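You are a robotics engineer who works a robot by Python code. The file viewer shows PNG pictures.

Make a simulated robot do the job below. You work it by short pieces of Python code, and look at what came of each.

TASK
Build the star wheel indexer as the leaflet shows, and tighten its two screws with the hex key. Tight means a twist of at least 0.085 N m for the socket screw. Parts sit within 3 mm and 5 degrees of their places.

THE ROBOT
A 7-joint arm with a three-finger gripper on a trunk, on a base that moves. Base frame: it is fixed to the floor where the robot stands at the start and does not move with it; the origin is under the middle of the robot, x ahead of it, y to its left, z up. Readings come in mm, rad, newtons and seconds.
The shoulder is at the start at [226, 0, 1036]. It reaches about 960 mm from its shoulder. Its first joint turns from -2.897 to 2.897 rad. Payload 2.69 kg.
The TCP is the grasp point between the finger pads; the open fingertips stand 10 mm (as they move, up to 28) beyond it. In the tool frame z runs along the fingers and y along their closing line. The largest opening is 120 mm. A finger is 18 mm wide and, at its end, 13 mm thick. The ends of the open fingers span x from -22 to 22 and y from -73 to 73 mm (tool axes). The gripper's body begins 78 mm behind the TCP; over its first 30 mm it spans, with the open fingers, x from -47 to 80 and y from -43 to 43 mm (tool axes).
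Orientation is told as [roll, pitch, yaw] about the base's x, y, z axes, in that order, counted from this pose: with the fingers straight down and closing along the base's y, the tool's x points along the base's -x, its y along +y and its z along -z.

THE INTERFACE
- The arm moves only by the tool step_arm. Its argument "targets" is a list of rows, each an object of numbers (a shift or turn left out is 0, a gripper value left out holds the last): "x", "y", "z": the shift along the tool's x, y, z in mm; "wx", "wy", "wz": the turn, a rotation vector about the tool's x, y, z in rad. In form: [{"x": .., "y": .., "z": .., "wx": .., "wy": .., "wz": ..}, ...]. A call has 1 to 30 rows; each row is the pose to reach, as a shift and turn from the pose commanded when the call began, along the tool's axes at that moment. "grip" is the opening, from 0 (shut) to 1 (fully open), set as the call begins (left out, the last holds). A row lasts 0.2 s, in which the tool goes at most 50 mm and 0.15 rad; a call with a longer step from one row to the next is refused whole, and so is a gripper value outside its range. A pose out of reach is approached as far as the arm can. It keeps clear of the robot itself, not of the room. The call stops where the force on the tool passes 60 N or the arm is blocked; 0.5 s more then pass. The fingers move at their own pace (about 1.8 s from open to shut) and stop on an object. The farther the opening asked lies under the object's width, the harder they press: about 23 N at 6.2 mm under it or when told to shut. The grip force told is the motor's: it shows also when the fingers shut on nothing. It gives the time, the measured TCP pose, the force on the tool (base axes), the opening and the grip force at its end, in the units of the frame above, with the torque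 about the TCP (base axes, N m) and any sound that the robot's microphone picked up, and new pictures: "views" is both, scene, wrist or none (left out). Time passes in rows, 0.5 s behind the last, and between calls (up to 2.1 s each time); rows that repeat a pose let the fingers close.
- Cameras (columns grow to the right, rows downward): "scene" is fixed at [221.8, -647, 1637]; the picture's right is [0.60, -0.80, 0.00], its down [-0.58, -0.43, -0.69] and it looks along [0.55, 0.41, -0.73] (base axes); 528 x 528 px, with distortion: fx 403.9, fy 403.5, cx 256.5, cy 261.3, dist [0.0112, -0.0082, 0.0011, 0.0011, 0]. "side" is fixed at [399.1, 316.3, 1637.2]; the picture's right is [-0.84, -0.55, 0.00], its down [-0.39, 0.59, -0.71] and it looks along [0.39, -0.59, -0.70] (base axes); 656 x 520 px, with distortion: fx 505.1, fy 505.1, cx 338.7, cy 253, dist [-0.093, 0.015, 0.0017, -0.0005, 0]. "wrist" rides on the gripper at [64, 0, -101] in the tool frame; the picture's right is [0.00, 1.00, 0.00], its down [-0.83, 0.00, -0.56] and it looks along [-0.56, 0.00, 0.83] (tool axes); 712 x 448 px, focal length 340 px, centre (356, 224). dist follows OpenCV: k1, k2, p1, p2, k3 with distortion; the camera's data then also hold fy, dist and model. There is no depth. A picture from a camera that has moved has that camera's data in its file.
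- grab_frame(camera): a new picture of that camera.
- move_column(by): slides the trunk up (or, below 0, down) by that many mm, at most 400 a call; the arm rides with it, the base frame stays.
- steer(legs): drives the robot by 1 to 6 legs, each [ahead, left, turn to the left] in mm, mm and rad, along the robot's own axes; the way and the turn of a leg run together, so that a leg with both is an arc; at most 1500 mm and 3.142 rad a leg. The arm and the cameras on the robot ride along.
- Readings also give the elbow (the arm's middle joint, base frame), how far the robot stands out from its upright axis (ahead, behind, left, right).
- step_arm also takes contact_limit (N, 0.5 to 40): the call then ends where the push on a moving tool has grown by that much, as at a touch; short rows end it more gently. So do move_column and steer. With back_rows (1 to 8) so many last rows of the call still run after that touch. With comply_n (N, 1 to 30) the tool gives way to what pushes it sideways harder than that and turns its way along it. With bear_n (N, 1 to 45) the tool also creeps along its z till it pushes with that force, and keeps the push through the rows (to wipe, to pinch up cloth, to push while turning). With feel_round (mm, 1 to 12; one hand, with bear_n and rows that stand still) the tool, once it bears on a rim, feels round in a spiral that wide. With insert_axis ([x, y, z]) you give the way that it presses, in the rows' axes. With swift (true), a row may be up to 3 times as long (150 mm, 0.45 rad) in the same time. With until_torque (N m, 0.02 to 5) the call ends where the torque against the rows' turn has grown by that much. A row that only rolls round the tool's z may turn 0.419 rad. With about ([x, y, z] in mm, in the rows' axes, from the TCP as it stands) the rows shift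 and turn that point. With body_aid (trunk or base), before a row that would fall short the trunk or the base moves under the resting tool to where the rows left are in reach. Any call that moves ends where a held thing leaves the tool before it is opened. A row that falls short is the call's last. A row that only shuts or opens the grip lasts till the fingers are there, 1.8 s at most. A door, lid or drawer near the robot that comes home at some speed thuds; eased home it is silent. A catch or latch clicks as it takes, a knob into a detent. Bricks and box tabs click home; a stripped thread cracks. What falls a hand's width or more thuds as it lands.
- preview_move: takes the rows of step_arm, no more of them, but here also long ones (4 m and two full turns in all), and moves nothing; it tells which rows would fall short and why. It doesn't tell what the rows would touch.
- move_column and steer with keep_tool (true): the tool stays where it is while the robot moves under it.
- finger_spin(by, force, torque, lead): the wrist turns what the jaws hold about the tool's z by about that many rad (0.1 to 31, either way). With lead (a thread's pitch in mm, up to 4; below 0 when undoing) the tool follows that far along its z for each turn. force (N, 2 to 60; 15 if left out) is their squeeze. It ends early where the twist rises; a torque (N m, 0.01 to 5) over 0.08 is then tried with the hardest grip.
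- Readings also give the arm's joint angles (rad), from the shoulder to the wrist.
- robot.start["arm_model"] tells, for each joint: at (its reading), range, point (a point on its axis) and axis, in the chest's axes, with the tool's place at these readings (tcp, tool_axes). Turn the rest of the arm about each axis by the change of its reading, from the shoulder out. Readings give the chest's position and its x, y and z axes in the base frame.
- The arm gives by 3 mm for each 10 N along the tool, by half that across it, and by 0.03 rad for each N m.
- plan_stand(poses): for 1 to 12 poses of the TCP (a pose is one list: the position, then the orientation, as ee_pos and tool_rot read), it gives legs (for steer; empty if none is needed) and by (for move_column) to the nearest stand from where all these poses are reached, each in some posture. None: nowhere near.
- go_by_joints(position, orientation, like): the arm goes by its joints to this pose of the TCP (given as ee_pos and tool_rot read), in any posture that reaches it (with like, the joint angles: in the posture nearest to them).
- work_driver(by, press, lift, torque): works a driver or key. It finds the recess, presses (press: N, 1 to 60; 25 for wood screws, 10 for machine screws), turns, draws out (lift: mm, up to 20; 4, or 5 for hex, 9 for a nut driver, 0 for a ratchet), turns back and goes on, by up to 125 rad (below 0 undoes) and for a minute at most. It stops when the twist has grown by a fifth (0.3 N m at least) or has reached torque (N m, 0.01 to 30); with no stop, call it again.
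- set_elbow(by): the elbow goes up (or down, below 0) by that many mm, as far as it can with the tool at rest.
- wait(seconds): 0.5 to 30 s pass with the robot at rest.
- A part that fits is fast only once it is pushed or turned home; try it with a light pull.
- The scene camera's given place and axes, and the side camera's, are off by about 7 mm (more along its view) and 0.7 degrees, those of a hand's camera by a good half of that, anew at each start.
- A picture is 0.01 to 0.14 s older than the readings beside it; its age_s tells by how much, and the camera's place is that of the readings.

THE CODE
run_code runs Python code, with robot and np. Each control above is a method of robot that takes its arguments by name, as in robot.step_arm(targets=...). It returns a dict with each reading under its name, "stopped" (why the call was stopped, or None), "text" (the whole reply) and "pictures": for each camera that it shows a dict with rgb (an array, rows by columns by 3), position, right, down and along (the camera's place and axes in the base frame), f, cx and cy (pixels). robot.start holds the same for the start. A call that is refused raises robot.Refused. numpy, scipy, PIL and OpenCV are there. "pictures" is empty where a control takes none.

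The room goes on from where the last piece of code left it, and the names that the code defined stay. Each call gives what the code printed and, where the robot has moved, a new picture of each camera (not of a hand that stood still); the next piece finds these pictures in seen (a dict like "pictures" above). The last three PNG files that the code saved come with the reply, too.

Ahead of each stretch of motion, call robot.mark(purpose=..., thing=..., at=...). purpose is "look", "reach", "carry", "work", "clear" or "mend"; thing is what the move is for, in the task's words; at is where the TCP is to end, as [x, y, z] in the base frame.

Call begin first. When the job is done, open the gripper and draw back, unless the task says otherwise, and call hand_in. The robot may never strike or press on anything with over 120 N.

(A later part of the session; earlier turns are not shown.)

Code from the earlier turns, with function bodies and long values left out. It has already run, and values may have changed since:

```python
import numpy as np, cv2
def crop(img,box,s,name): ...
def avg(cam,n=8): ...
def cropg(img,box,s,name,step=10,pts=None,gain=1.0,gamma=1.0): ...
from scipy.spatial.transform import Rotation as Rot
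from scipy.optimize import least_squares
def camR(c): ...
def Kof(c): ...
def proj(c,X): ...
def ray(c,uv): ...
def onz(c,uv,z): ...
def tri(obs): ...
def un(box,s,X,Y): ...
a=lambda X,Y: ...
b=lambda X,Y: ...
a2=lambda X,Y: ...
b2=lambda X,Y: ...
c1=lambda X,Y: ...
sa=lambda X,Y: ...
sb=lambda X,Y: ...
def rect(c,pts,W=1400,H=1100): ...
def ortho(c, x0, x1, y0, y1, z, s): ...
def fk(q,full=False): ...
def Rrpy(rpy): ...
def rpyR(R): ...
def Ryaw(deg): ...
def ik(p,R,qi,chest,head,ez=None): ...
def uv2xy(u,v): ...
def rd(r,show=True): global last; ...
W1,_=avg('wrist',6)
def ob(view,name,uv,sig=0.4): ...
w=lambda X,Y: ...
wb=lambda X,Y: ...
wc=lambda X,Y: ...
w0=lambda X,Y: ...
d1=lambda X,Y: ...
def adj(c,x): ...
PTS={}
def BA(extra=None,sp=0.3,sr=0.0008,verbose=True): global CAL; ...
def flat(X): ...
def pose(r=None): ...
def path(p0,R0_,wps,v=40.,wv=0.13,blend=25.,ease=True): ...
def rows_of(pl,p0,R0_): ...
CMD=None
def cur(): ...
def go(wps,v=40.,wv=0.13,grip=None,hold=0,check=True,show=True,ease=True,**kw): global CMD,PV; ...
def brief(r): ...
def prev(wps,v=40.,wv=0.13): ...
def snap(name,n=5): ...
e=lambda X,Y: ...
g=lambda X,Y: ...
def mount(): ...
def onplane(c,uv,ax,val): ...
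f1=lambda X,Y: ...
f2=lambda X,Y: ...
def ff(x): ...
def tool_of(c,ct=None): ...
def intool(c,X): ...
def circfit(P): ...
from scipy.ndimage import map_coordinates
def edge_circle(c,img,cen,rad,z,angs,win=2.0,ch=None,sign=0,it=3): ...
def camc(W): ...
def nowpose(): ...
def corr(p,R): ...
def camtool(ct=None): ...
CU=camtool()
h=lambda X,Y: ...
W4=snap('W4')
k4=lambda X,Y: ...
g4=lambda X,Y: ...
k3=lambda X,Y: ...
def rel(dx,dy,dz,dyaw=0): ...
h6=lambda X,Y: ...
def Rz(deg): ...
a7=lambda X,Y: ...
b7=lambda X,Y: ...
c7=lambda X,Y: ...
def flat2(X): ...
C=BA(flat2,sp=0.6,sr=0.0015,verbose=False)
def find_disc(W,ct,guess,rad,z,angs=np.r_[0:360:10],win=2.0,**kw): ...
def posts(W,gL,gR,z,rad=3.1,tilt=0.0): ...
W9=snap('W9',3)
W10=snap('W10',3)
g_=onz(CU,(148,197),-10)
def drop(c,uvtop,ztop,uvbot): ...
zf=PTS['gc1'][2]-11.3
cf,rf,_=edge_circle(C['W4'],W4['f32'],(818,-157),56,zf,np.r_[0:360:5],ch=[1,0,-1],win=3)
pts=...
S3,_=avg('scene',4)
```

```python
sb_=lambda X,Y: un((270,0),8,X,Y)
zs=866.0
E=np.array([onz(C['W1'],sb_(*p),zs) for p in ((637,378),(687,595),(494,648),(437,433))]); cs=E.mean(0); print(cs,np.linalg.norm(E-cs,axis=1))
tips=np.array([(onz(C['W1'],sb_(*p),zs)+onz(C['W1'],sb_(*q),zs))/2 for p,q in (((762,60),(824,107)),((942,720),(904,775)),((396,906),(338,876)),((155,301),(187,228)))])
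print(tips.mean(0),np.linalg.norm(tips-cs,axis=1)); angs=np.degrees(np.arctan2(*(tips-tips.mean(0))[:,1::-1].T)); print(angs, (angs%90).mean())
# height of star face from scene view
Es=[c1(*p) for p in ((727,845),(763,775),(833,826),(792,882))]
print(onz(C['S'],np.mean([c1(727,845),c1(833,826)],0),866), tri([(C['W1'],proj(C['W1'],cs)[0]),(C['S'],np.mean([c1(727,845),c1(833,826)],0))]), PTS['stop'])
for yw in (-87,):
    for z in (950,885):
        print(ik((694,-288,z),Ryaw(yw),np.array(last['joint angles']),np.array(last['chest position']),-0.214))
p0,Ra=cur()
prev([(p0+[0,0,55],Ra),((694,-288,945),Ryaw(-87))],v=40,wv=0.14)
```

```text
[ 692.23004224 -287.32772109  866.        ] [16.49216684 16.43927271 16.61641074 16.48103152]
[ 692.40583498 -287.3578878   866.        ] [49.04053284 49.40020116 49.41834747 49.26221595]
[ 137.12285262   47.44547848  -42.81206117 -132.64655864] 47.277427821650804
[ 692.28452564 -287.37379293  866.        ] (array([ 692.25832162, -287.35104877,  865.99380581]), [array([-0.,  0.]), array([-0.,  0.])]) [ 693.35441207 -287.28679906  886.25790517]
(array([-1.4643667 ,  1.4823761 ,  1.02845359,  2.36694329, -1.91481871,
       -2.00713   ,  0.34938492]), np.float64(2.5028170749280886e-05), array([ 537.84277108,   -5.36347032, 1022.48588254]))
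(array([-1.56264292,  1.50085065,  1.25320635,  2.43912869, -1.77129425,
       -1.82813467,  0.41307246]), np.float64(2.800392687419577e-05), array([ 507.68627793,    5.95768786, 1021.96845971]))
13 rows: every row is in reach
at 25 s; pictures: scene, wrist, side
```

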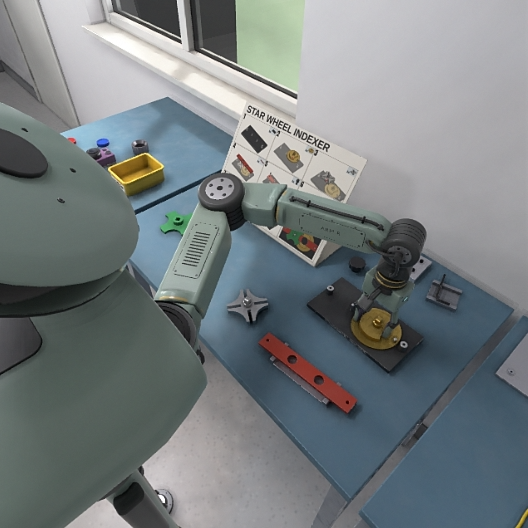

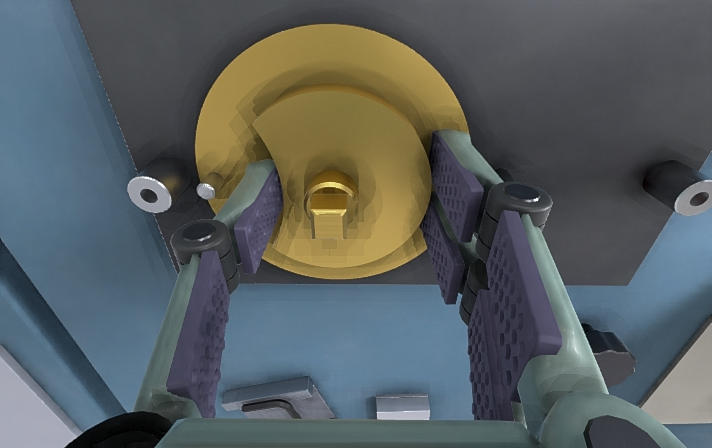

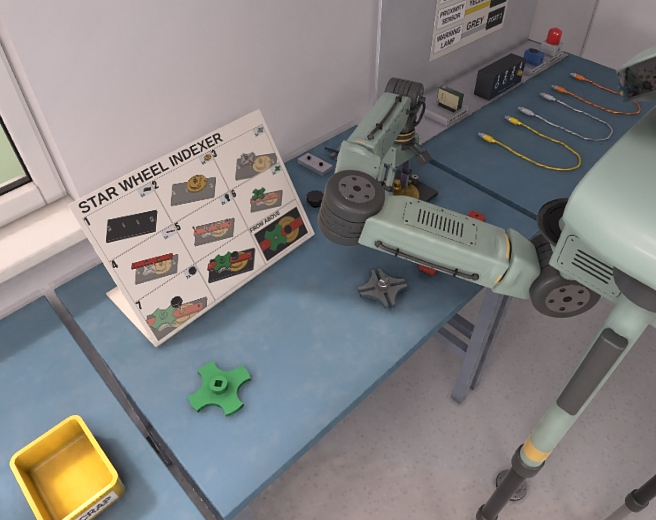

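```python
def tipz(w): return 28.07-66+np.sqrt(66**2-(w/2-14)**2)+1.2
def rawgo(pl,**kw):
    global CMD
    p0,R0_=cur(); rows=rows_of(pl,p0,R0_)
    r=rd(robot.step_arm(targets=rows,**kw),False)
    CMD=None if (r['stopped'] or any(k in kw for k in('bear_n','comply_n','feel_round'))) else pl[-1]
    brief(r); return r
p0,Ra=cur(); print(p0)
robot.mark(purpose='clear',thing='gold driver wheel',at=[float(p0[0]),float(p0[1]),945])
p1=p0+[0,0,3.5]
rawgo([(p1,Ra),(p1,Ra)]+path(p1,Ra,[(p0+[0,0,40],Ra)],v=25),grip=68/120)
W11=snap('W11',3)
robot.mark(purpose='reach',thing='star wheel',at=[695,-287,881])
go([(cur()[0]+[-6,12,18],Ryaw(-16)),((695.2,-287.2,935),Ryaw(-87.7))],v=40,wv=0.14,grip=86/120)
W12=snap('W12'); cropg(W12['rgb'],(0,0,712,448),2,'a.png',step=50,gamma=0.8); cropg(W11['rgb'],(0,0,712,448),2,'b.png',step=50,gamma=0.8)
```

```text
[ 813.21481747 -555.36334386  889.30012025]
t 26.2 pos [813.3, -556.1, 929.0] rpy [  0.    -0.34 -12.61] F [0.2, 0.9, -0.6] T [0.02, 0.05, 0.02] w 67.5 gf 0.0 stop None
   q [-0.698, 1.824, 1.426, 1.862, -1.852, -1.63, -1.187] elbow [722.2, -203.8, 1132.2] chest [299.3, -316.9, 1037.3]
   | joints allow a turn about the tool's z of: [4.189, -1.92]
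W11 cam in tool [  65.37   -1.84 -102.39] [6.8e-03 1.0e+00 2.0e-04]
t 29.0 pos [695.7, -287.2, 934.6] rpy [ -0.11  -0.29 -87.55] F [0.3, 0.1, -0.5] T [-0.02, -0.02, 0.0] w 85.6 gf 0.0 stop None
   q [-1.609, 1.731, 1.187, 2.382, -1.963, -1.707, 0.48] elbow [487.9, 3.1, 1105.4] chest [297.8, -317.4, 1036.7]
   | joints allow a turn about the tool's z of: [2.618, -1.222]
W12 cam in tool [  63.87   -0.65 -101.52] [ 0.0061  1.     -0.0013]
at 29 s; pictures: scene, wrist, side, a.png, b.png
```

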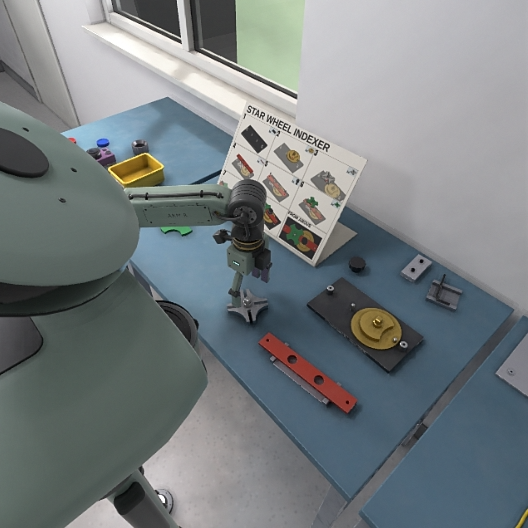

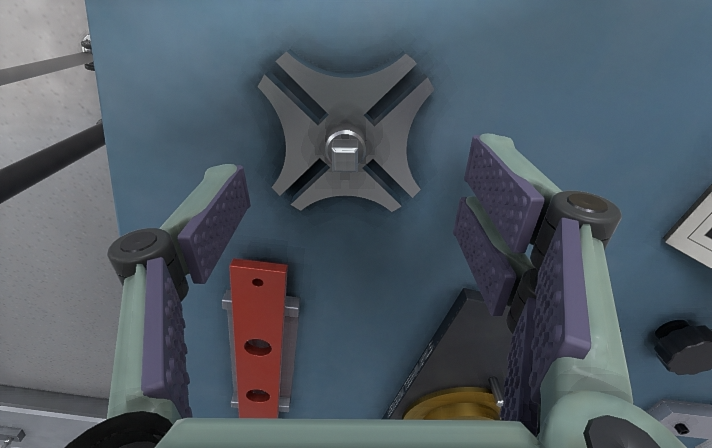

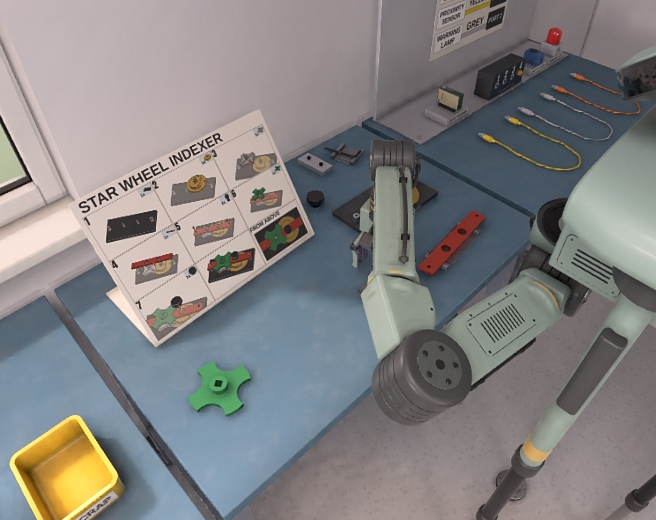

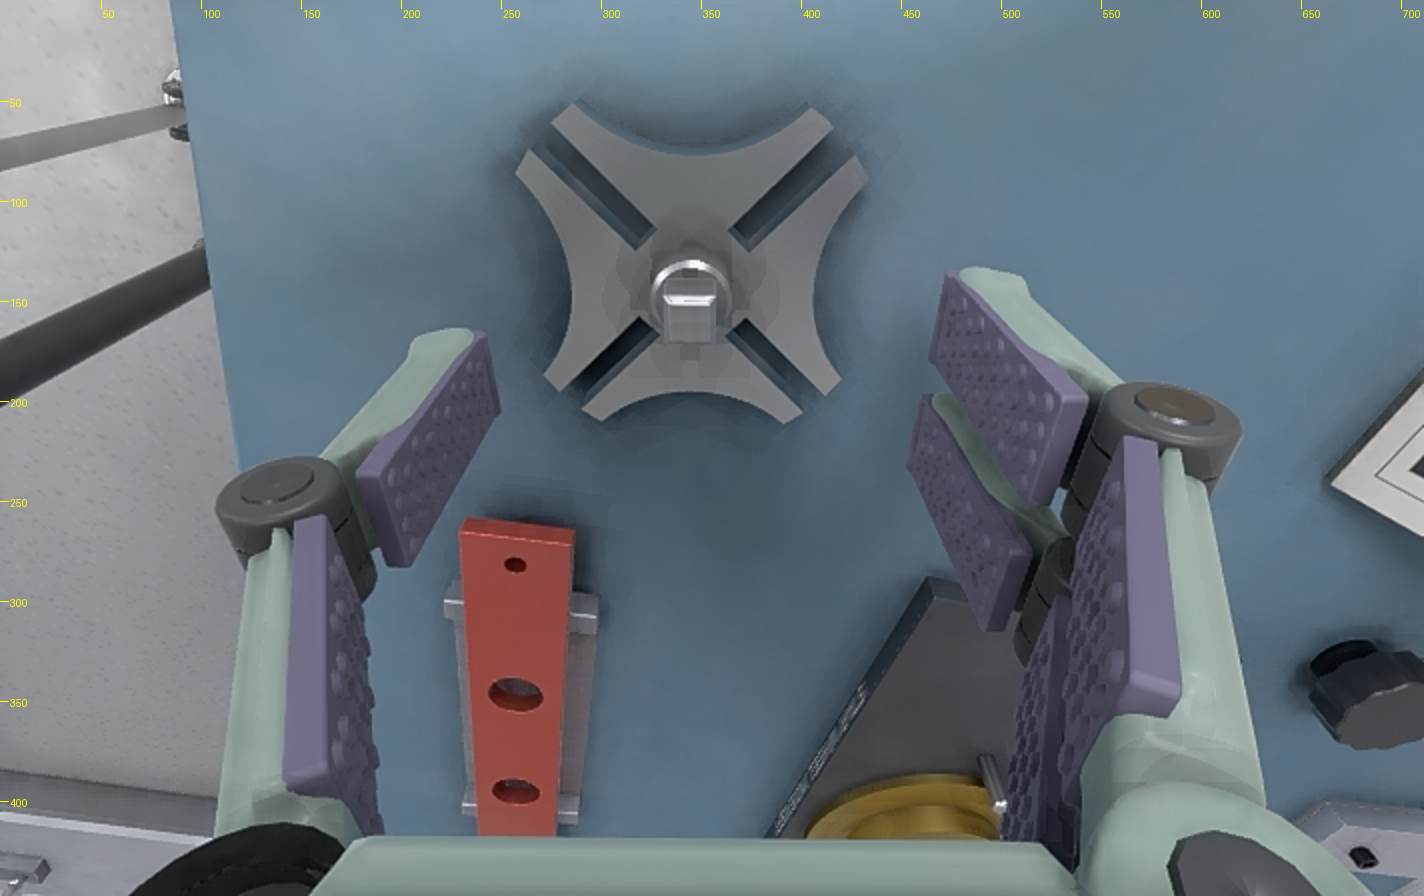

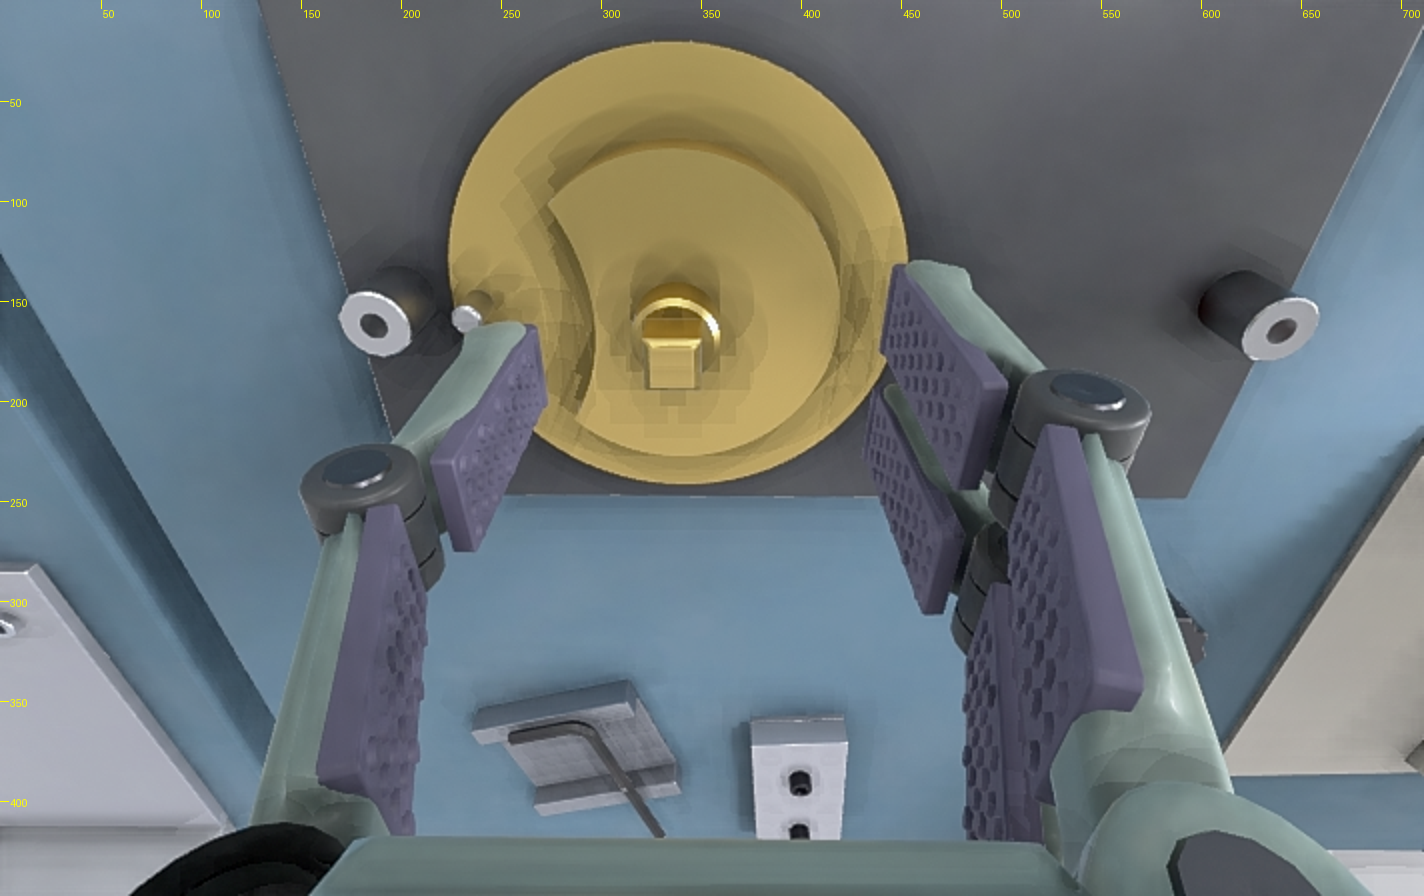

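```python
def edgefit(c,img,model,par,free=(0,1,2,3),win=1.5,it=4,ch=None,sign=0,mask=None,minG=1.0,ret=False):
    """model: (pts Nx3, normals Nx2) in part frame; par=[x,y,z,theta_deg,rollx_deg,pitchy_deg]"""
    Pm,Nm=model; par=np.array(list(par)+[0]*(6-len(par)),float); I=img.astype(float); free=list(free)
    def tf(par):
        R=Rot.from_euler('zxy',np.radians([par[3],par[4],par[5]])).as_matrix(); return Pm@R.T+par[:3], np.c_[Nm,np.zeros(len(Nm))]@R.T
    for k in range(it):
        X,N=tf(par); wn=win if k<it-1 else min(win,0.9); t=np.linspace(-wn,wn,41); U=[];NN=[];ok=[]
        for i in range(len(X)):
            uv=proj(c,X[i]+t[:,None]*N[i])
            if uv.min()<1 or uv[:,0].max()>I.shape[1]-2 or uv[:,1].max()>I.shape[0]-2: continue
            if mask is not None and mask[int(uv[20,1]),int(uv[20,0])]: continue
            v=np.array([map_coordinates(I[...,j],[uv[:,1],uv[:,0]],order=1) for j in range(3)])
            if ch is not None: v=(np.array(ch)@v)[None]
            gr=np.gradient(v,axis=1)/np.linalg.norm(uv[1]-uv[0]); gm=np.linalg.norm(gr,axis=0) if sign==0 else np.clip(sign*gr.sum(0),0,None)
            if gm.max()<minG: continue
            wt=np.clip(gm-0.6*gm.max(),0,None); i0=gm.argmax(); wt[np.linalg.norm(uv-uv[i0],axis=1)>1.6]=0
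            U.append((uv*wt[:,None]).sum(0)/wt.sum()); ok.append(i)
            tg=np.array([-N[i][1],N[i][0],0]); dd=proj(c,X[i]+0.1*tg)[0]-uv[20]; dd/=np.linalg.norm(dd); NN.append([dd[1],-dd[0]])
        U=np.array(U); NN=np.array(NN)
        def f(x):
            p=par.copy(); p[free]=x; return ((proj(c,tf(p)[0][ok])-U)*NN).sum(1)
        s=least_squares(f,par[free],loss='cauchy',f_scale=0.3); par[free]=s.x
    res=f(s.x)
    return (par,np.median(np.abs(res)),len(ok),proj(c,tf(par)[0]))
def arc(cx,cy,r,a0,a1,n,z=0,sgn=1):
    a_=np.radians(np.linspace(a0,a1,n)); return np.c_[cx+r*np.cos(a_),cy+r*np.sin(a_),np.full(n,z)], sgn*np.c_[np.cos(a_),np.sin(a_)]
def seg(p,q,n,z=0):
    p=np.array(p,float);q=np.array(q,float); t=np.linspace(0,1,n)[:,None]; d=(q-p)/np.linalg.norm(q-p); return np.c_[p+t*(q-p),np.full(n,z)], np.tile([d[1],-d[0]],(n,1))
def cat(L): return np.vstack([a for a,b in L]),np.vstack([b for a,b in L])
def rotm(m,deg):
    R=Rz(deg); return m[0]@R.T, m[1]@R[:2,:2].T
def star_model(Ra=38.9,hw=3.7,ro=49.5,ri=16.5,Cc=70.3):
    q=cat([arc(Cc,0,Ra,180-36,180+36,14,sgn=-1),rotm(cat([seg((ri+2,hw),(ro-2,hw),6),seg((ro-2,-hw),(ri+2,-hw),6),seg((ri,-2),(ri,2),2),arc(0,0,ro,6,10,2),arc(0,0,ro,-10,-6,2)]),45)])
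    return cat([rotm(q,90*k) for k in range(4)])
for Ra_ in (38.5,38.9,39.3):
    print(Ra_,edgefit(C['W1'],W1['f32'],star_model(Ra_),[692.3,-287.35,866,2.3],free=(0,1,3),sign=-1,ch=[1,0,0])[:3])
STAR=star_model()
ps,_,_,uv=o=edgefit(CU,W12['f32'],STAR,[0,-5,-69,0],win=3,it=6,sign=-1,ch=[1,0,-0.5]); print(o[:3])
cropg(W12['rgb'],(245,35,450,225),6,'a.png',pts=uv)
L,Rr=posts(W11,onz(CU,(640.5,165),-48),onz(CU,(186.5,162.5),-48),-48); print(L,Rr)
GOLD=cat([arc(0,0,38.3,-40,220,40),arc(0,0,56.1,0,360,60,z=-11.4)])
o=edgefit(CU,W11['f32'],GOLD,[-1,-9,-51,0],free=(0,1,2),win=2); print(o[:3])
cropg(W12['rgb'],(210,245,320,425),6,'b.png')
```

```text
38.5 (array([ 692.55777259, -287.57784519,  866.        ,    2.11495111,
          0.        ,    0.        ]), np.float64(0.31164615289012004), 128)
38.9 (array([ 692.56066723, -287.56059598,  866.        ,    2.06822813,
          0.        ,    0.        ]), np.float64(0.1504570874989251), 128)
39.3 (array([ 692.54205942, -287.55881805,  866.        ,    2.10479663,
          0.        ,    0.        ]), np.float64(0.25992536328614135), 128)
(array([ -0.71202757,  -4.78288253, -70.39171073,  -0.40931743,
         0.        ,   0.        ]), np.float64(0.30108502923375724), 128)
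[  0.44518576 132.31478824 -47.35678023] [  1.24616023 -77.88368569 -47.35678023]
(array([  0.8925324 ,  -7.8889573 , -50.31312687,   0.        ,
         0.        ,   0.        ]), np.float64(0.22383418790134588), 100)
at 29 s; pictures: a.png, b.png
```

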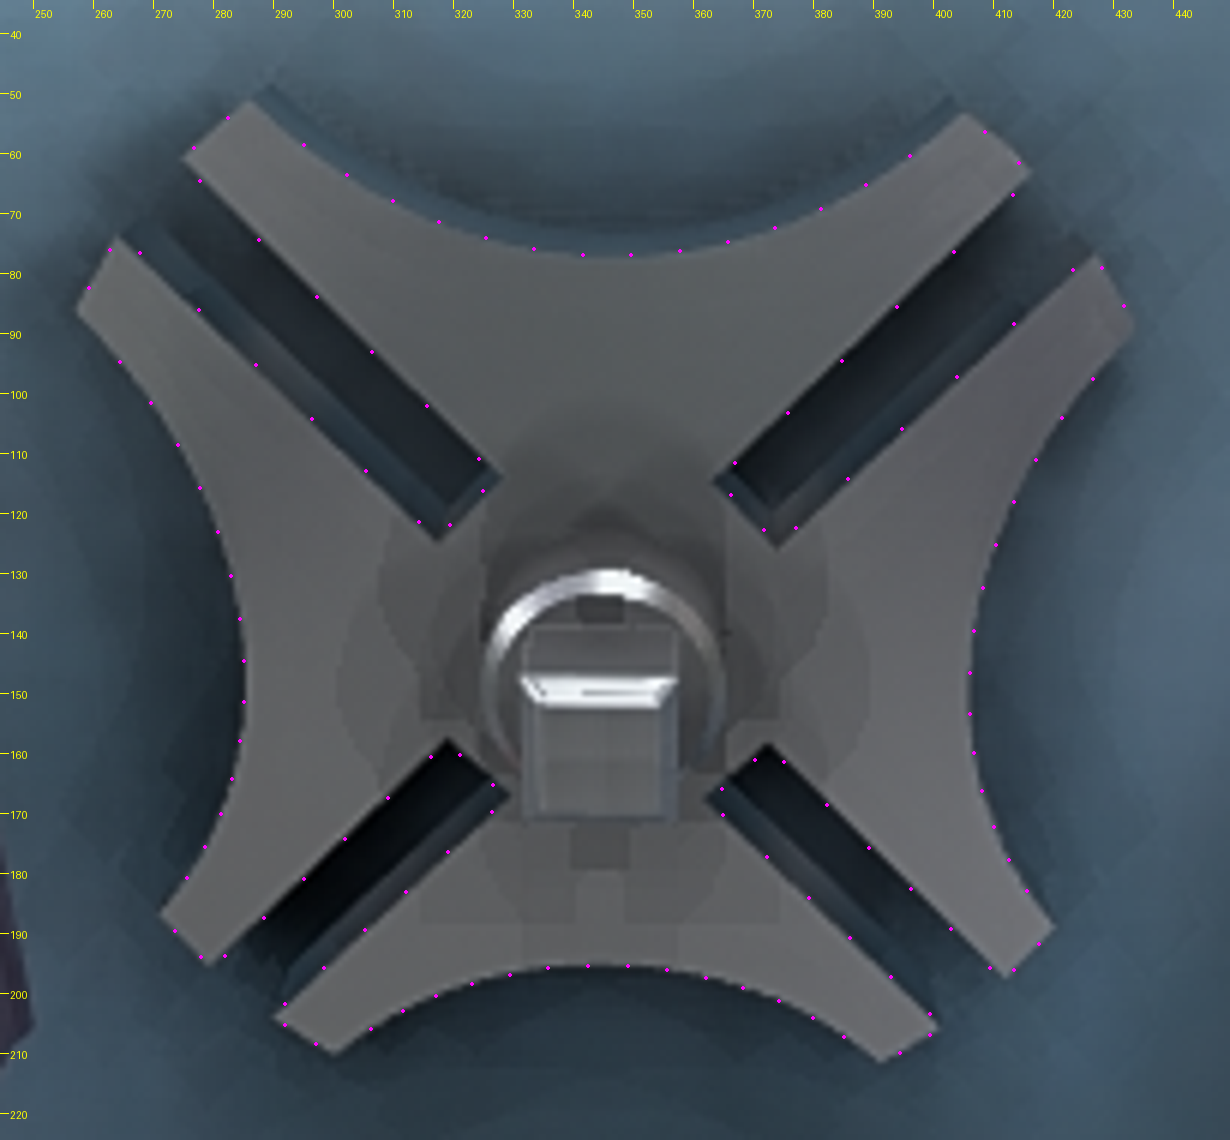

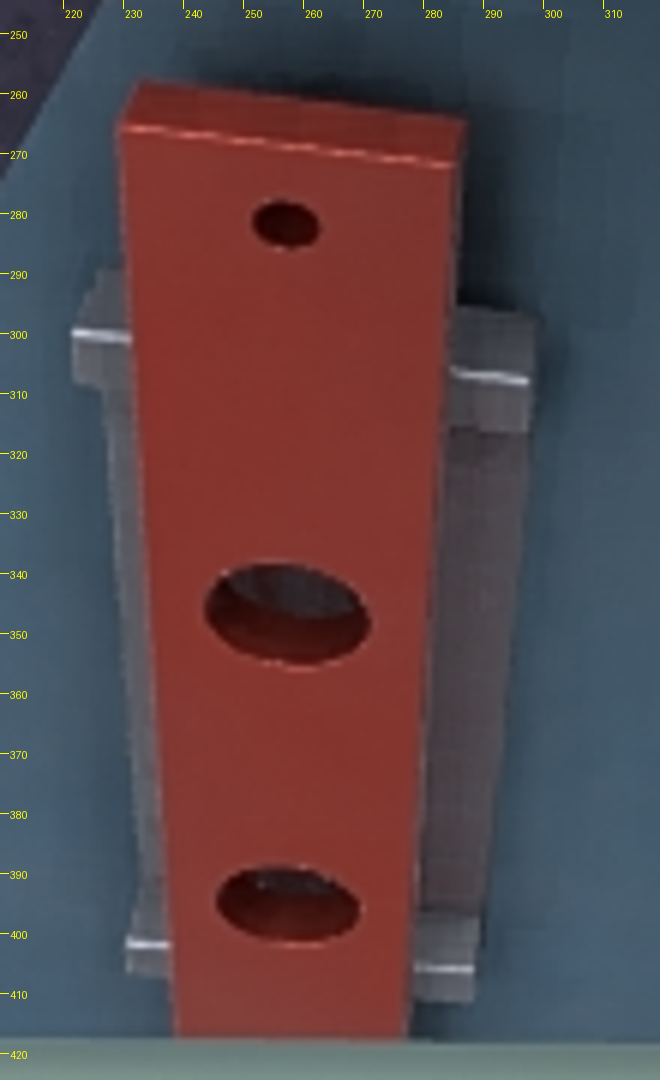

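```python
go([rel(-0.7,-1.9,-25,-0.4),rel(-0.7,-1.9,-55,-0.4)],v=24)
go([CMD],grip=0.0,hold=1,ease=False)
W13=snap('W13',3)
o=edgefit(CU,W13['f32'],STAR,[0,-2.9,-15,0],win=2,it=6,sign=-1,ch=[1,0,-0.5]); print(o[:3])
cropg(W13['rgb'],(190,30,520,300),4,'a.png',pts=o[3])
```

```text
t 30.2 pos [691.8, -287.1, 878.0] rpy [  0.    -0.23 -88.12] F [0.0, 0.1, -0.2] T [0.03, -0.01, -0.02] w 85.6 gf 0.1 stop None
   q [-1.623, 1.662, 1.337, 2.449, -1.81, -1.644, 0.478] elbow [486.7, 9.2, 1075.7] chest [297.5, -317.3, 1036.5]
   | joints allow a turn about the tool's z of: [2.443, -2.269]
t 31.4 pos [691.9, -286.7, 878.2] rpy [  0.11  -0.34 -88.12] F [0.2, 0.2, -0.1] T [-0.01, -0.02, -0.03] w 72.1 gf 22.5 stop None
   q [-1.625, 1.662, 1.335, 2.449, -1.81, -1.644, 0.48] elbow [486.9, 8.7, 1078.9] chest [297.5, -317.2, 1036.5]
   | mean force: [0.1, 0.03, 0.35]
   | joints allow a turn about the tool's z of: [2.443, -2.269]
W13 cam in tool [  64.5     1.14 -100.69] [ 5.e-03  1.e+00 -1.e-04]
(array([  0.21531663,  -3.01202687, -14.82877782,  -0.06992353,
         0.        ,   0.        ]), np.float64(0.3970742878248617), 128)
at 31 s; pictures: scene, wrist, side, a.png
```

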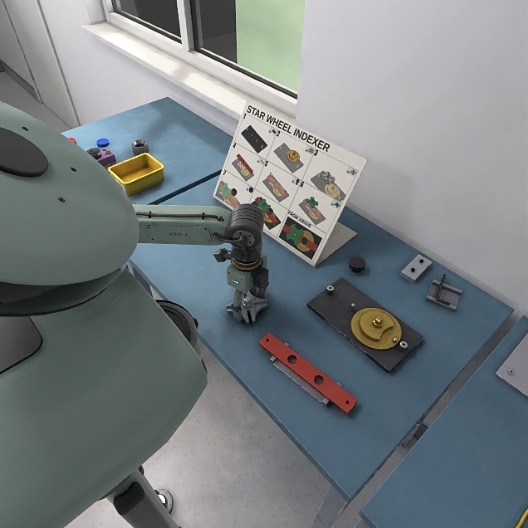

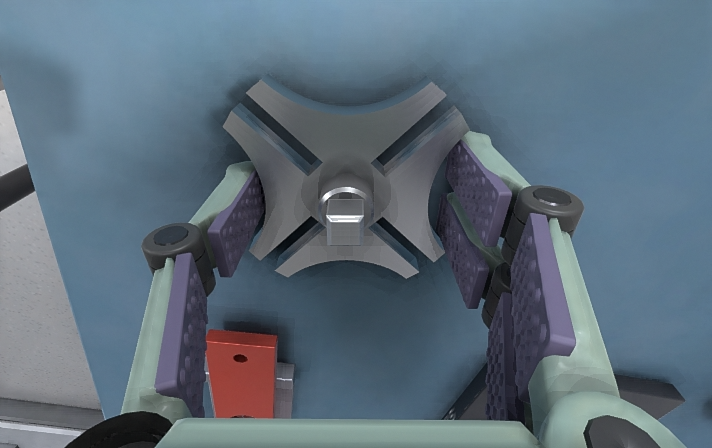

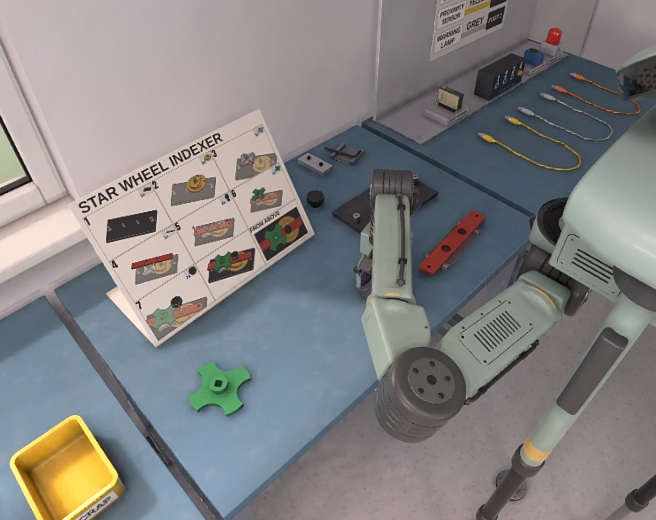

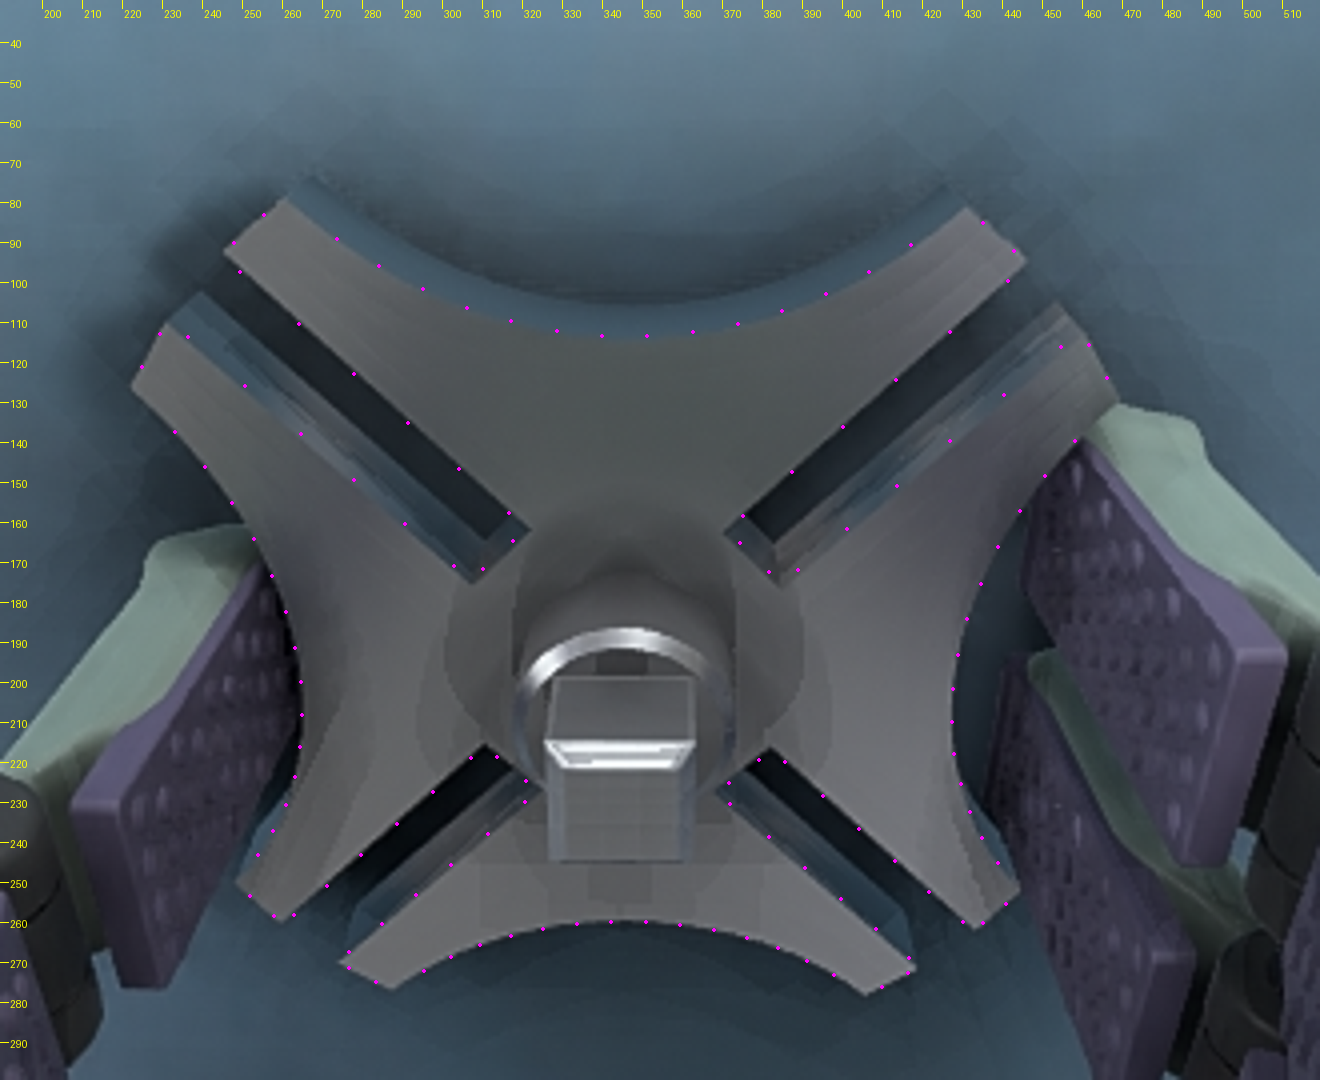

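```python
yaw=-102.33; tp=PTS['pinL']-Rz(yaw)@np.array([0.1,-3.0,0]); tp[2]=925; print(tp)
robot.mark(purpose='carry',thing='star wheel',at=[float(tp[0]),float(tp[1]),891])
p0,Ra=CMD
go([(p0+[2,-3,20],Ra),(p0+[35,-55,50],Ryaw(-92)),(tp,Ryaw(yaw))],v=26,hold=1)
W14=snap('W14'); 
o=edgefit(CU,W14['f32'],STAR,[0,-2.9,-15,0],win=2,it=6,sign=0); print(o[:3])
c14=camc(W14); print(tool_of(c14)[0],np.degrees(rpyR(tool_of(c14)[1])))
cropg(W14['rgb'],(0,0,712,448),2,'a.png',step=50,gamma=0.8,pts=proj(c14,[PTS[n] for n in('postL','pinL','pinR','postR','plNR','plFR','plFL','plNL')]))
```

```text
[ 830.96985698 -496.28276433  925.        ]
t 34.8 pos [830.7, -497.2, 925.3] rpy [  -0.17   -0.4  -102.44] F [-0.5, -0.4, -2.8] T [-0.02, -0.01, -0.03] w 71.7 gf 22.2 stop None
   q [-0.843, 1.815, 1.419, 1.885, -1.855, -1.63, 0.504] elbow [698.5, -161.0, 1129.0] chest [298.8, -317.2, 1034.8]
   | joints allow a turn about the tool's z of: [2.443, -3.665]
W14 cam in tool [ 6.379e+01  1.000e-02 -9.925e+01] [ 0.0043  1.     -0.0032]
(array([  0.2260533 ,  -3.01128843, -14.80119152,  -0.24696514,
         0.        ,   0.        ]), np.float64(0.4316036049163182), 128)
[ 831.73500268 -498.4908267   923.96051079] [ 2.50185536e-02 -4.11035969e-01 -1.02568855e+02]
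at 35 s; pictures: scene, wrist, side, a.png
```

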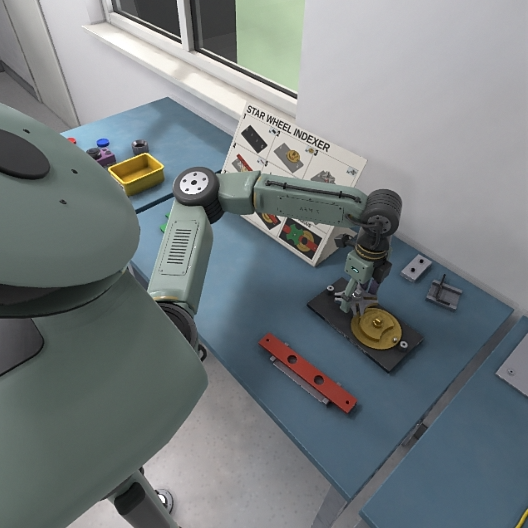

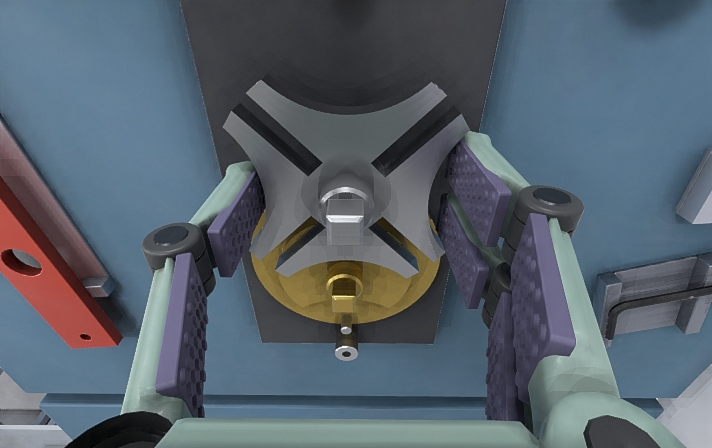

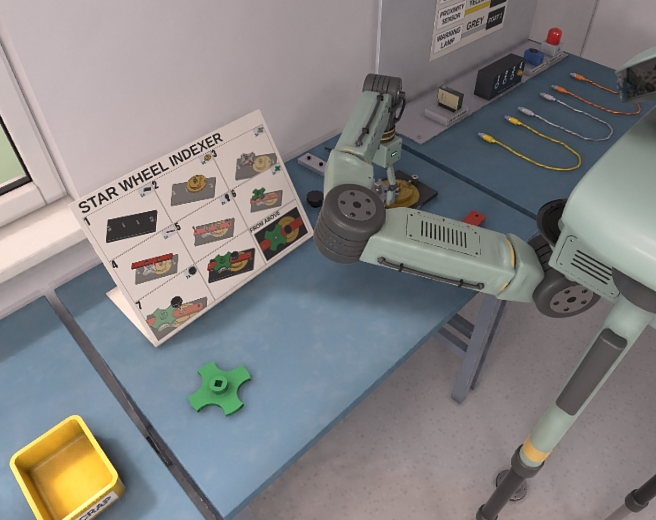

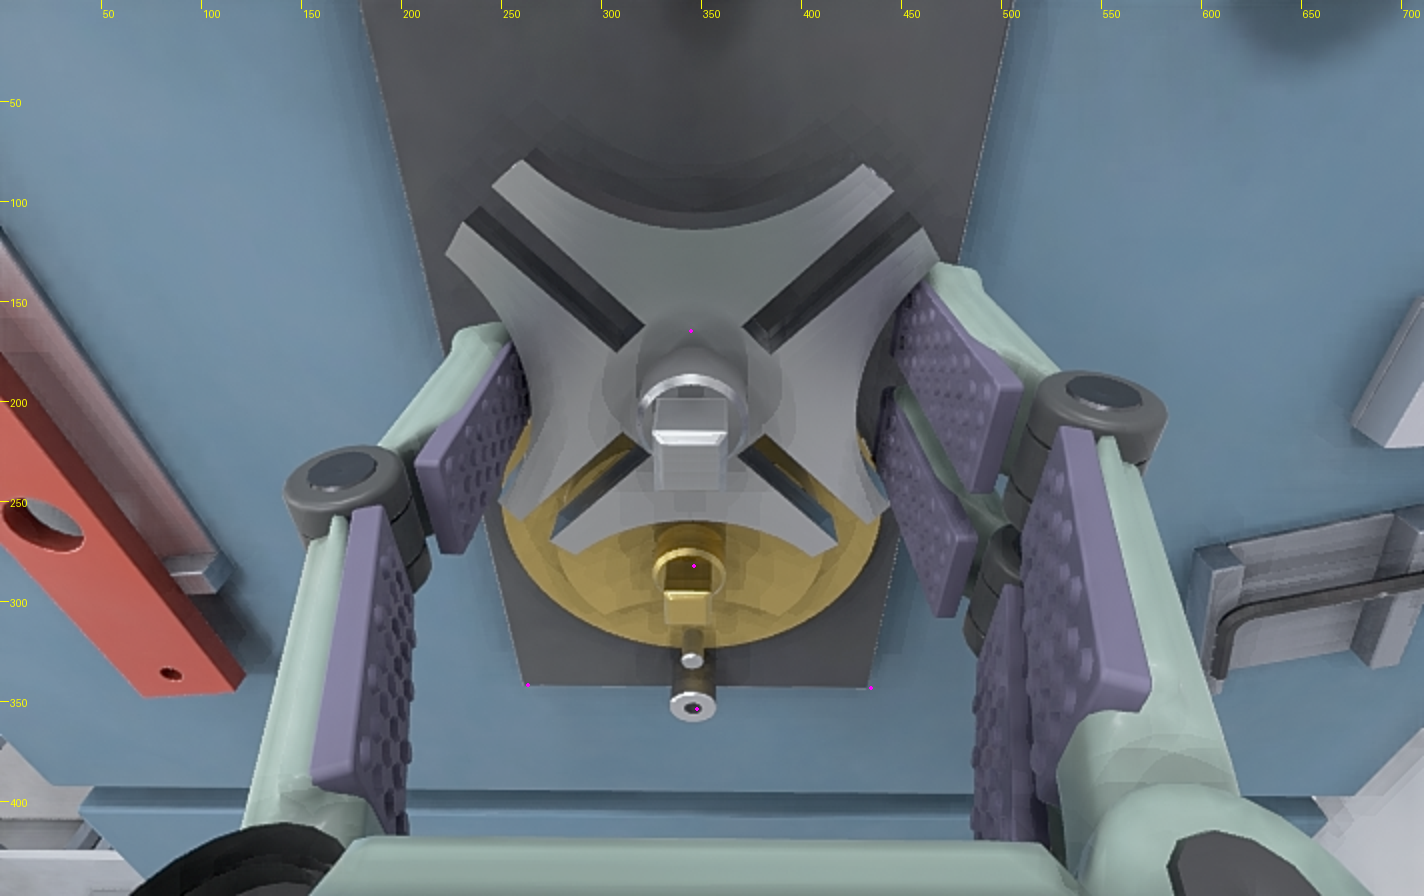

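```python
p14=lambda X,Y: un((0,0),2,X,Y)
cropg(W14['rgb'],(235,255,460,370),6,'a.png',gamma=0.8)
cropg(W14['rgb'],(585,135,712,360),5,'b.png',gamma=0.8)
cropg(W14['rgb'],(0,235,135,360),7,'c.png',gamma=0.8)
ctr=(PTS['postL']+PTS['postR'])/2; ex=(PTS['postR']-PTS['postL']); ex/=np.linalg.norm(ex); ey=np.array([-ex[1],ex[0],0])
for n in ('plNL','plNR','plFL','plFR'): print(n,((PTS[n]-ctr)@ex).round(2),((PTS[n]-ctr)@ey).round(2),(PTS[n]-ctr)[2].round(2))
```

```text
plNL -120.28 -64.55 -19.89
plNR 119.5 -63.99 -19.87
plFL -120.01 64.59 -19.88
plFR 120.58 65.02 -19.88
at 35 s; pictures: a.png, b.png, c.png
```

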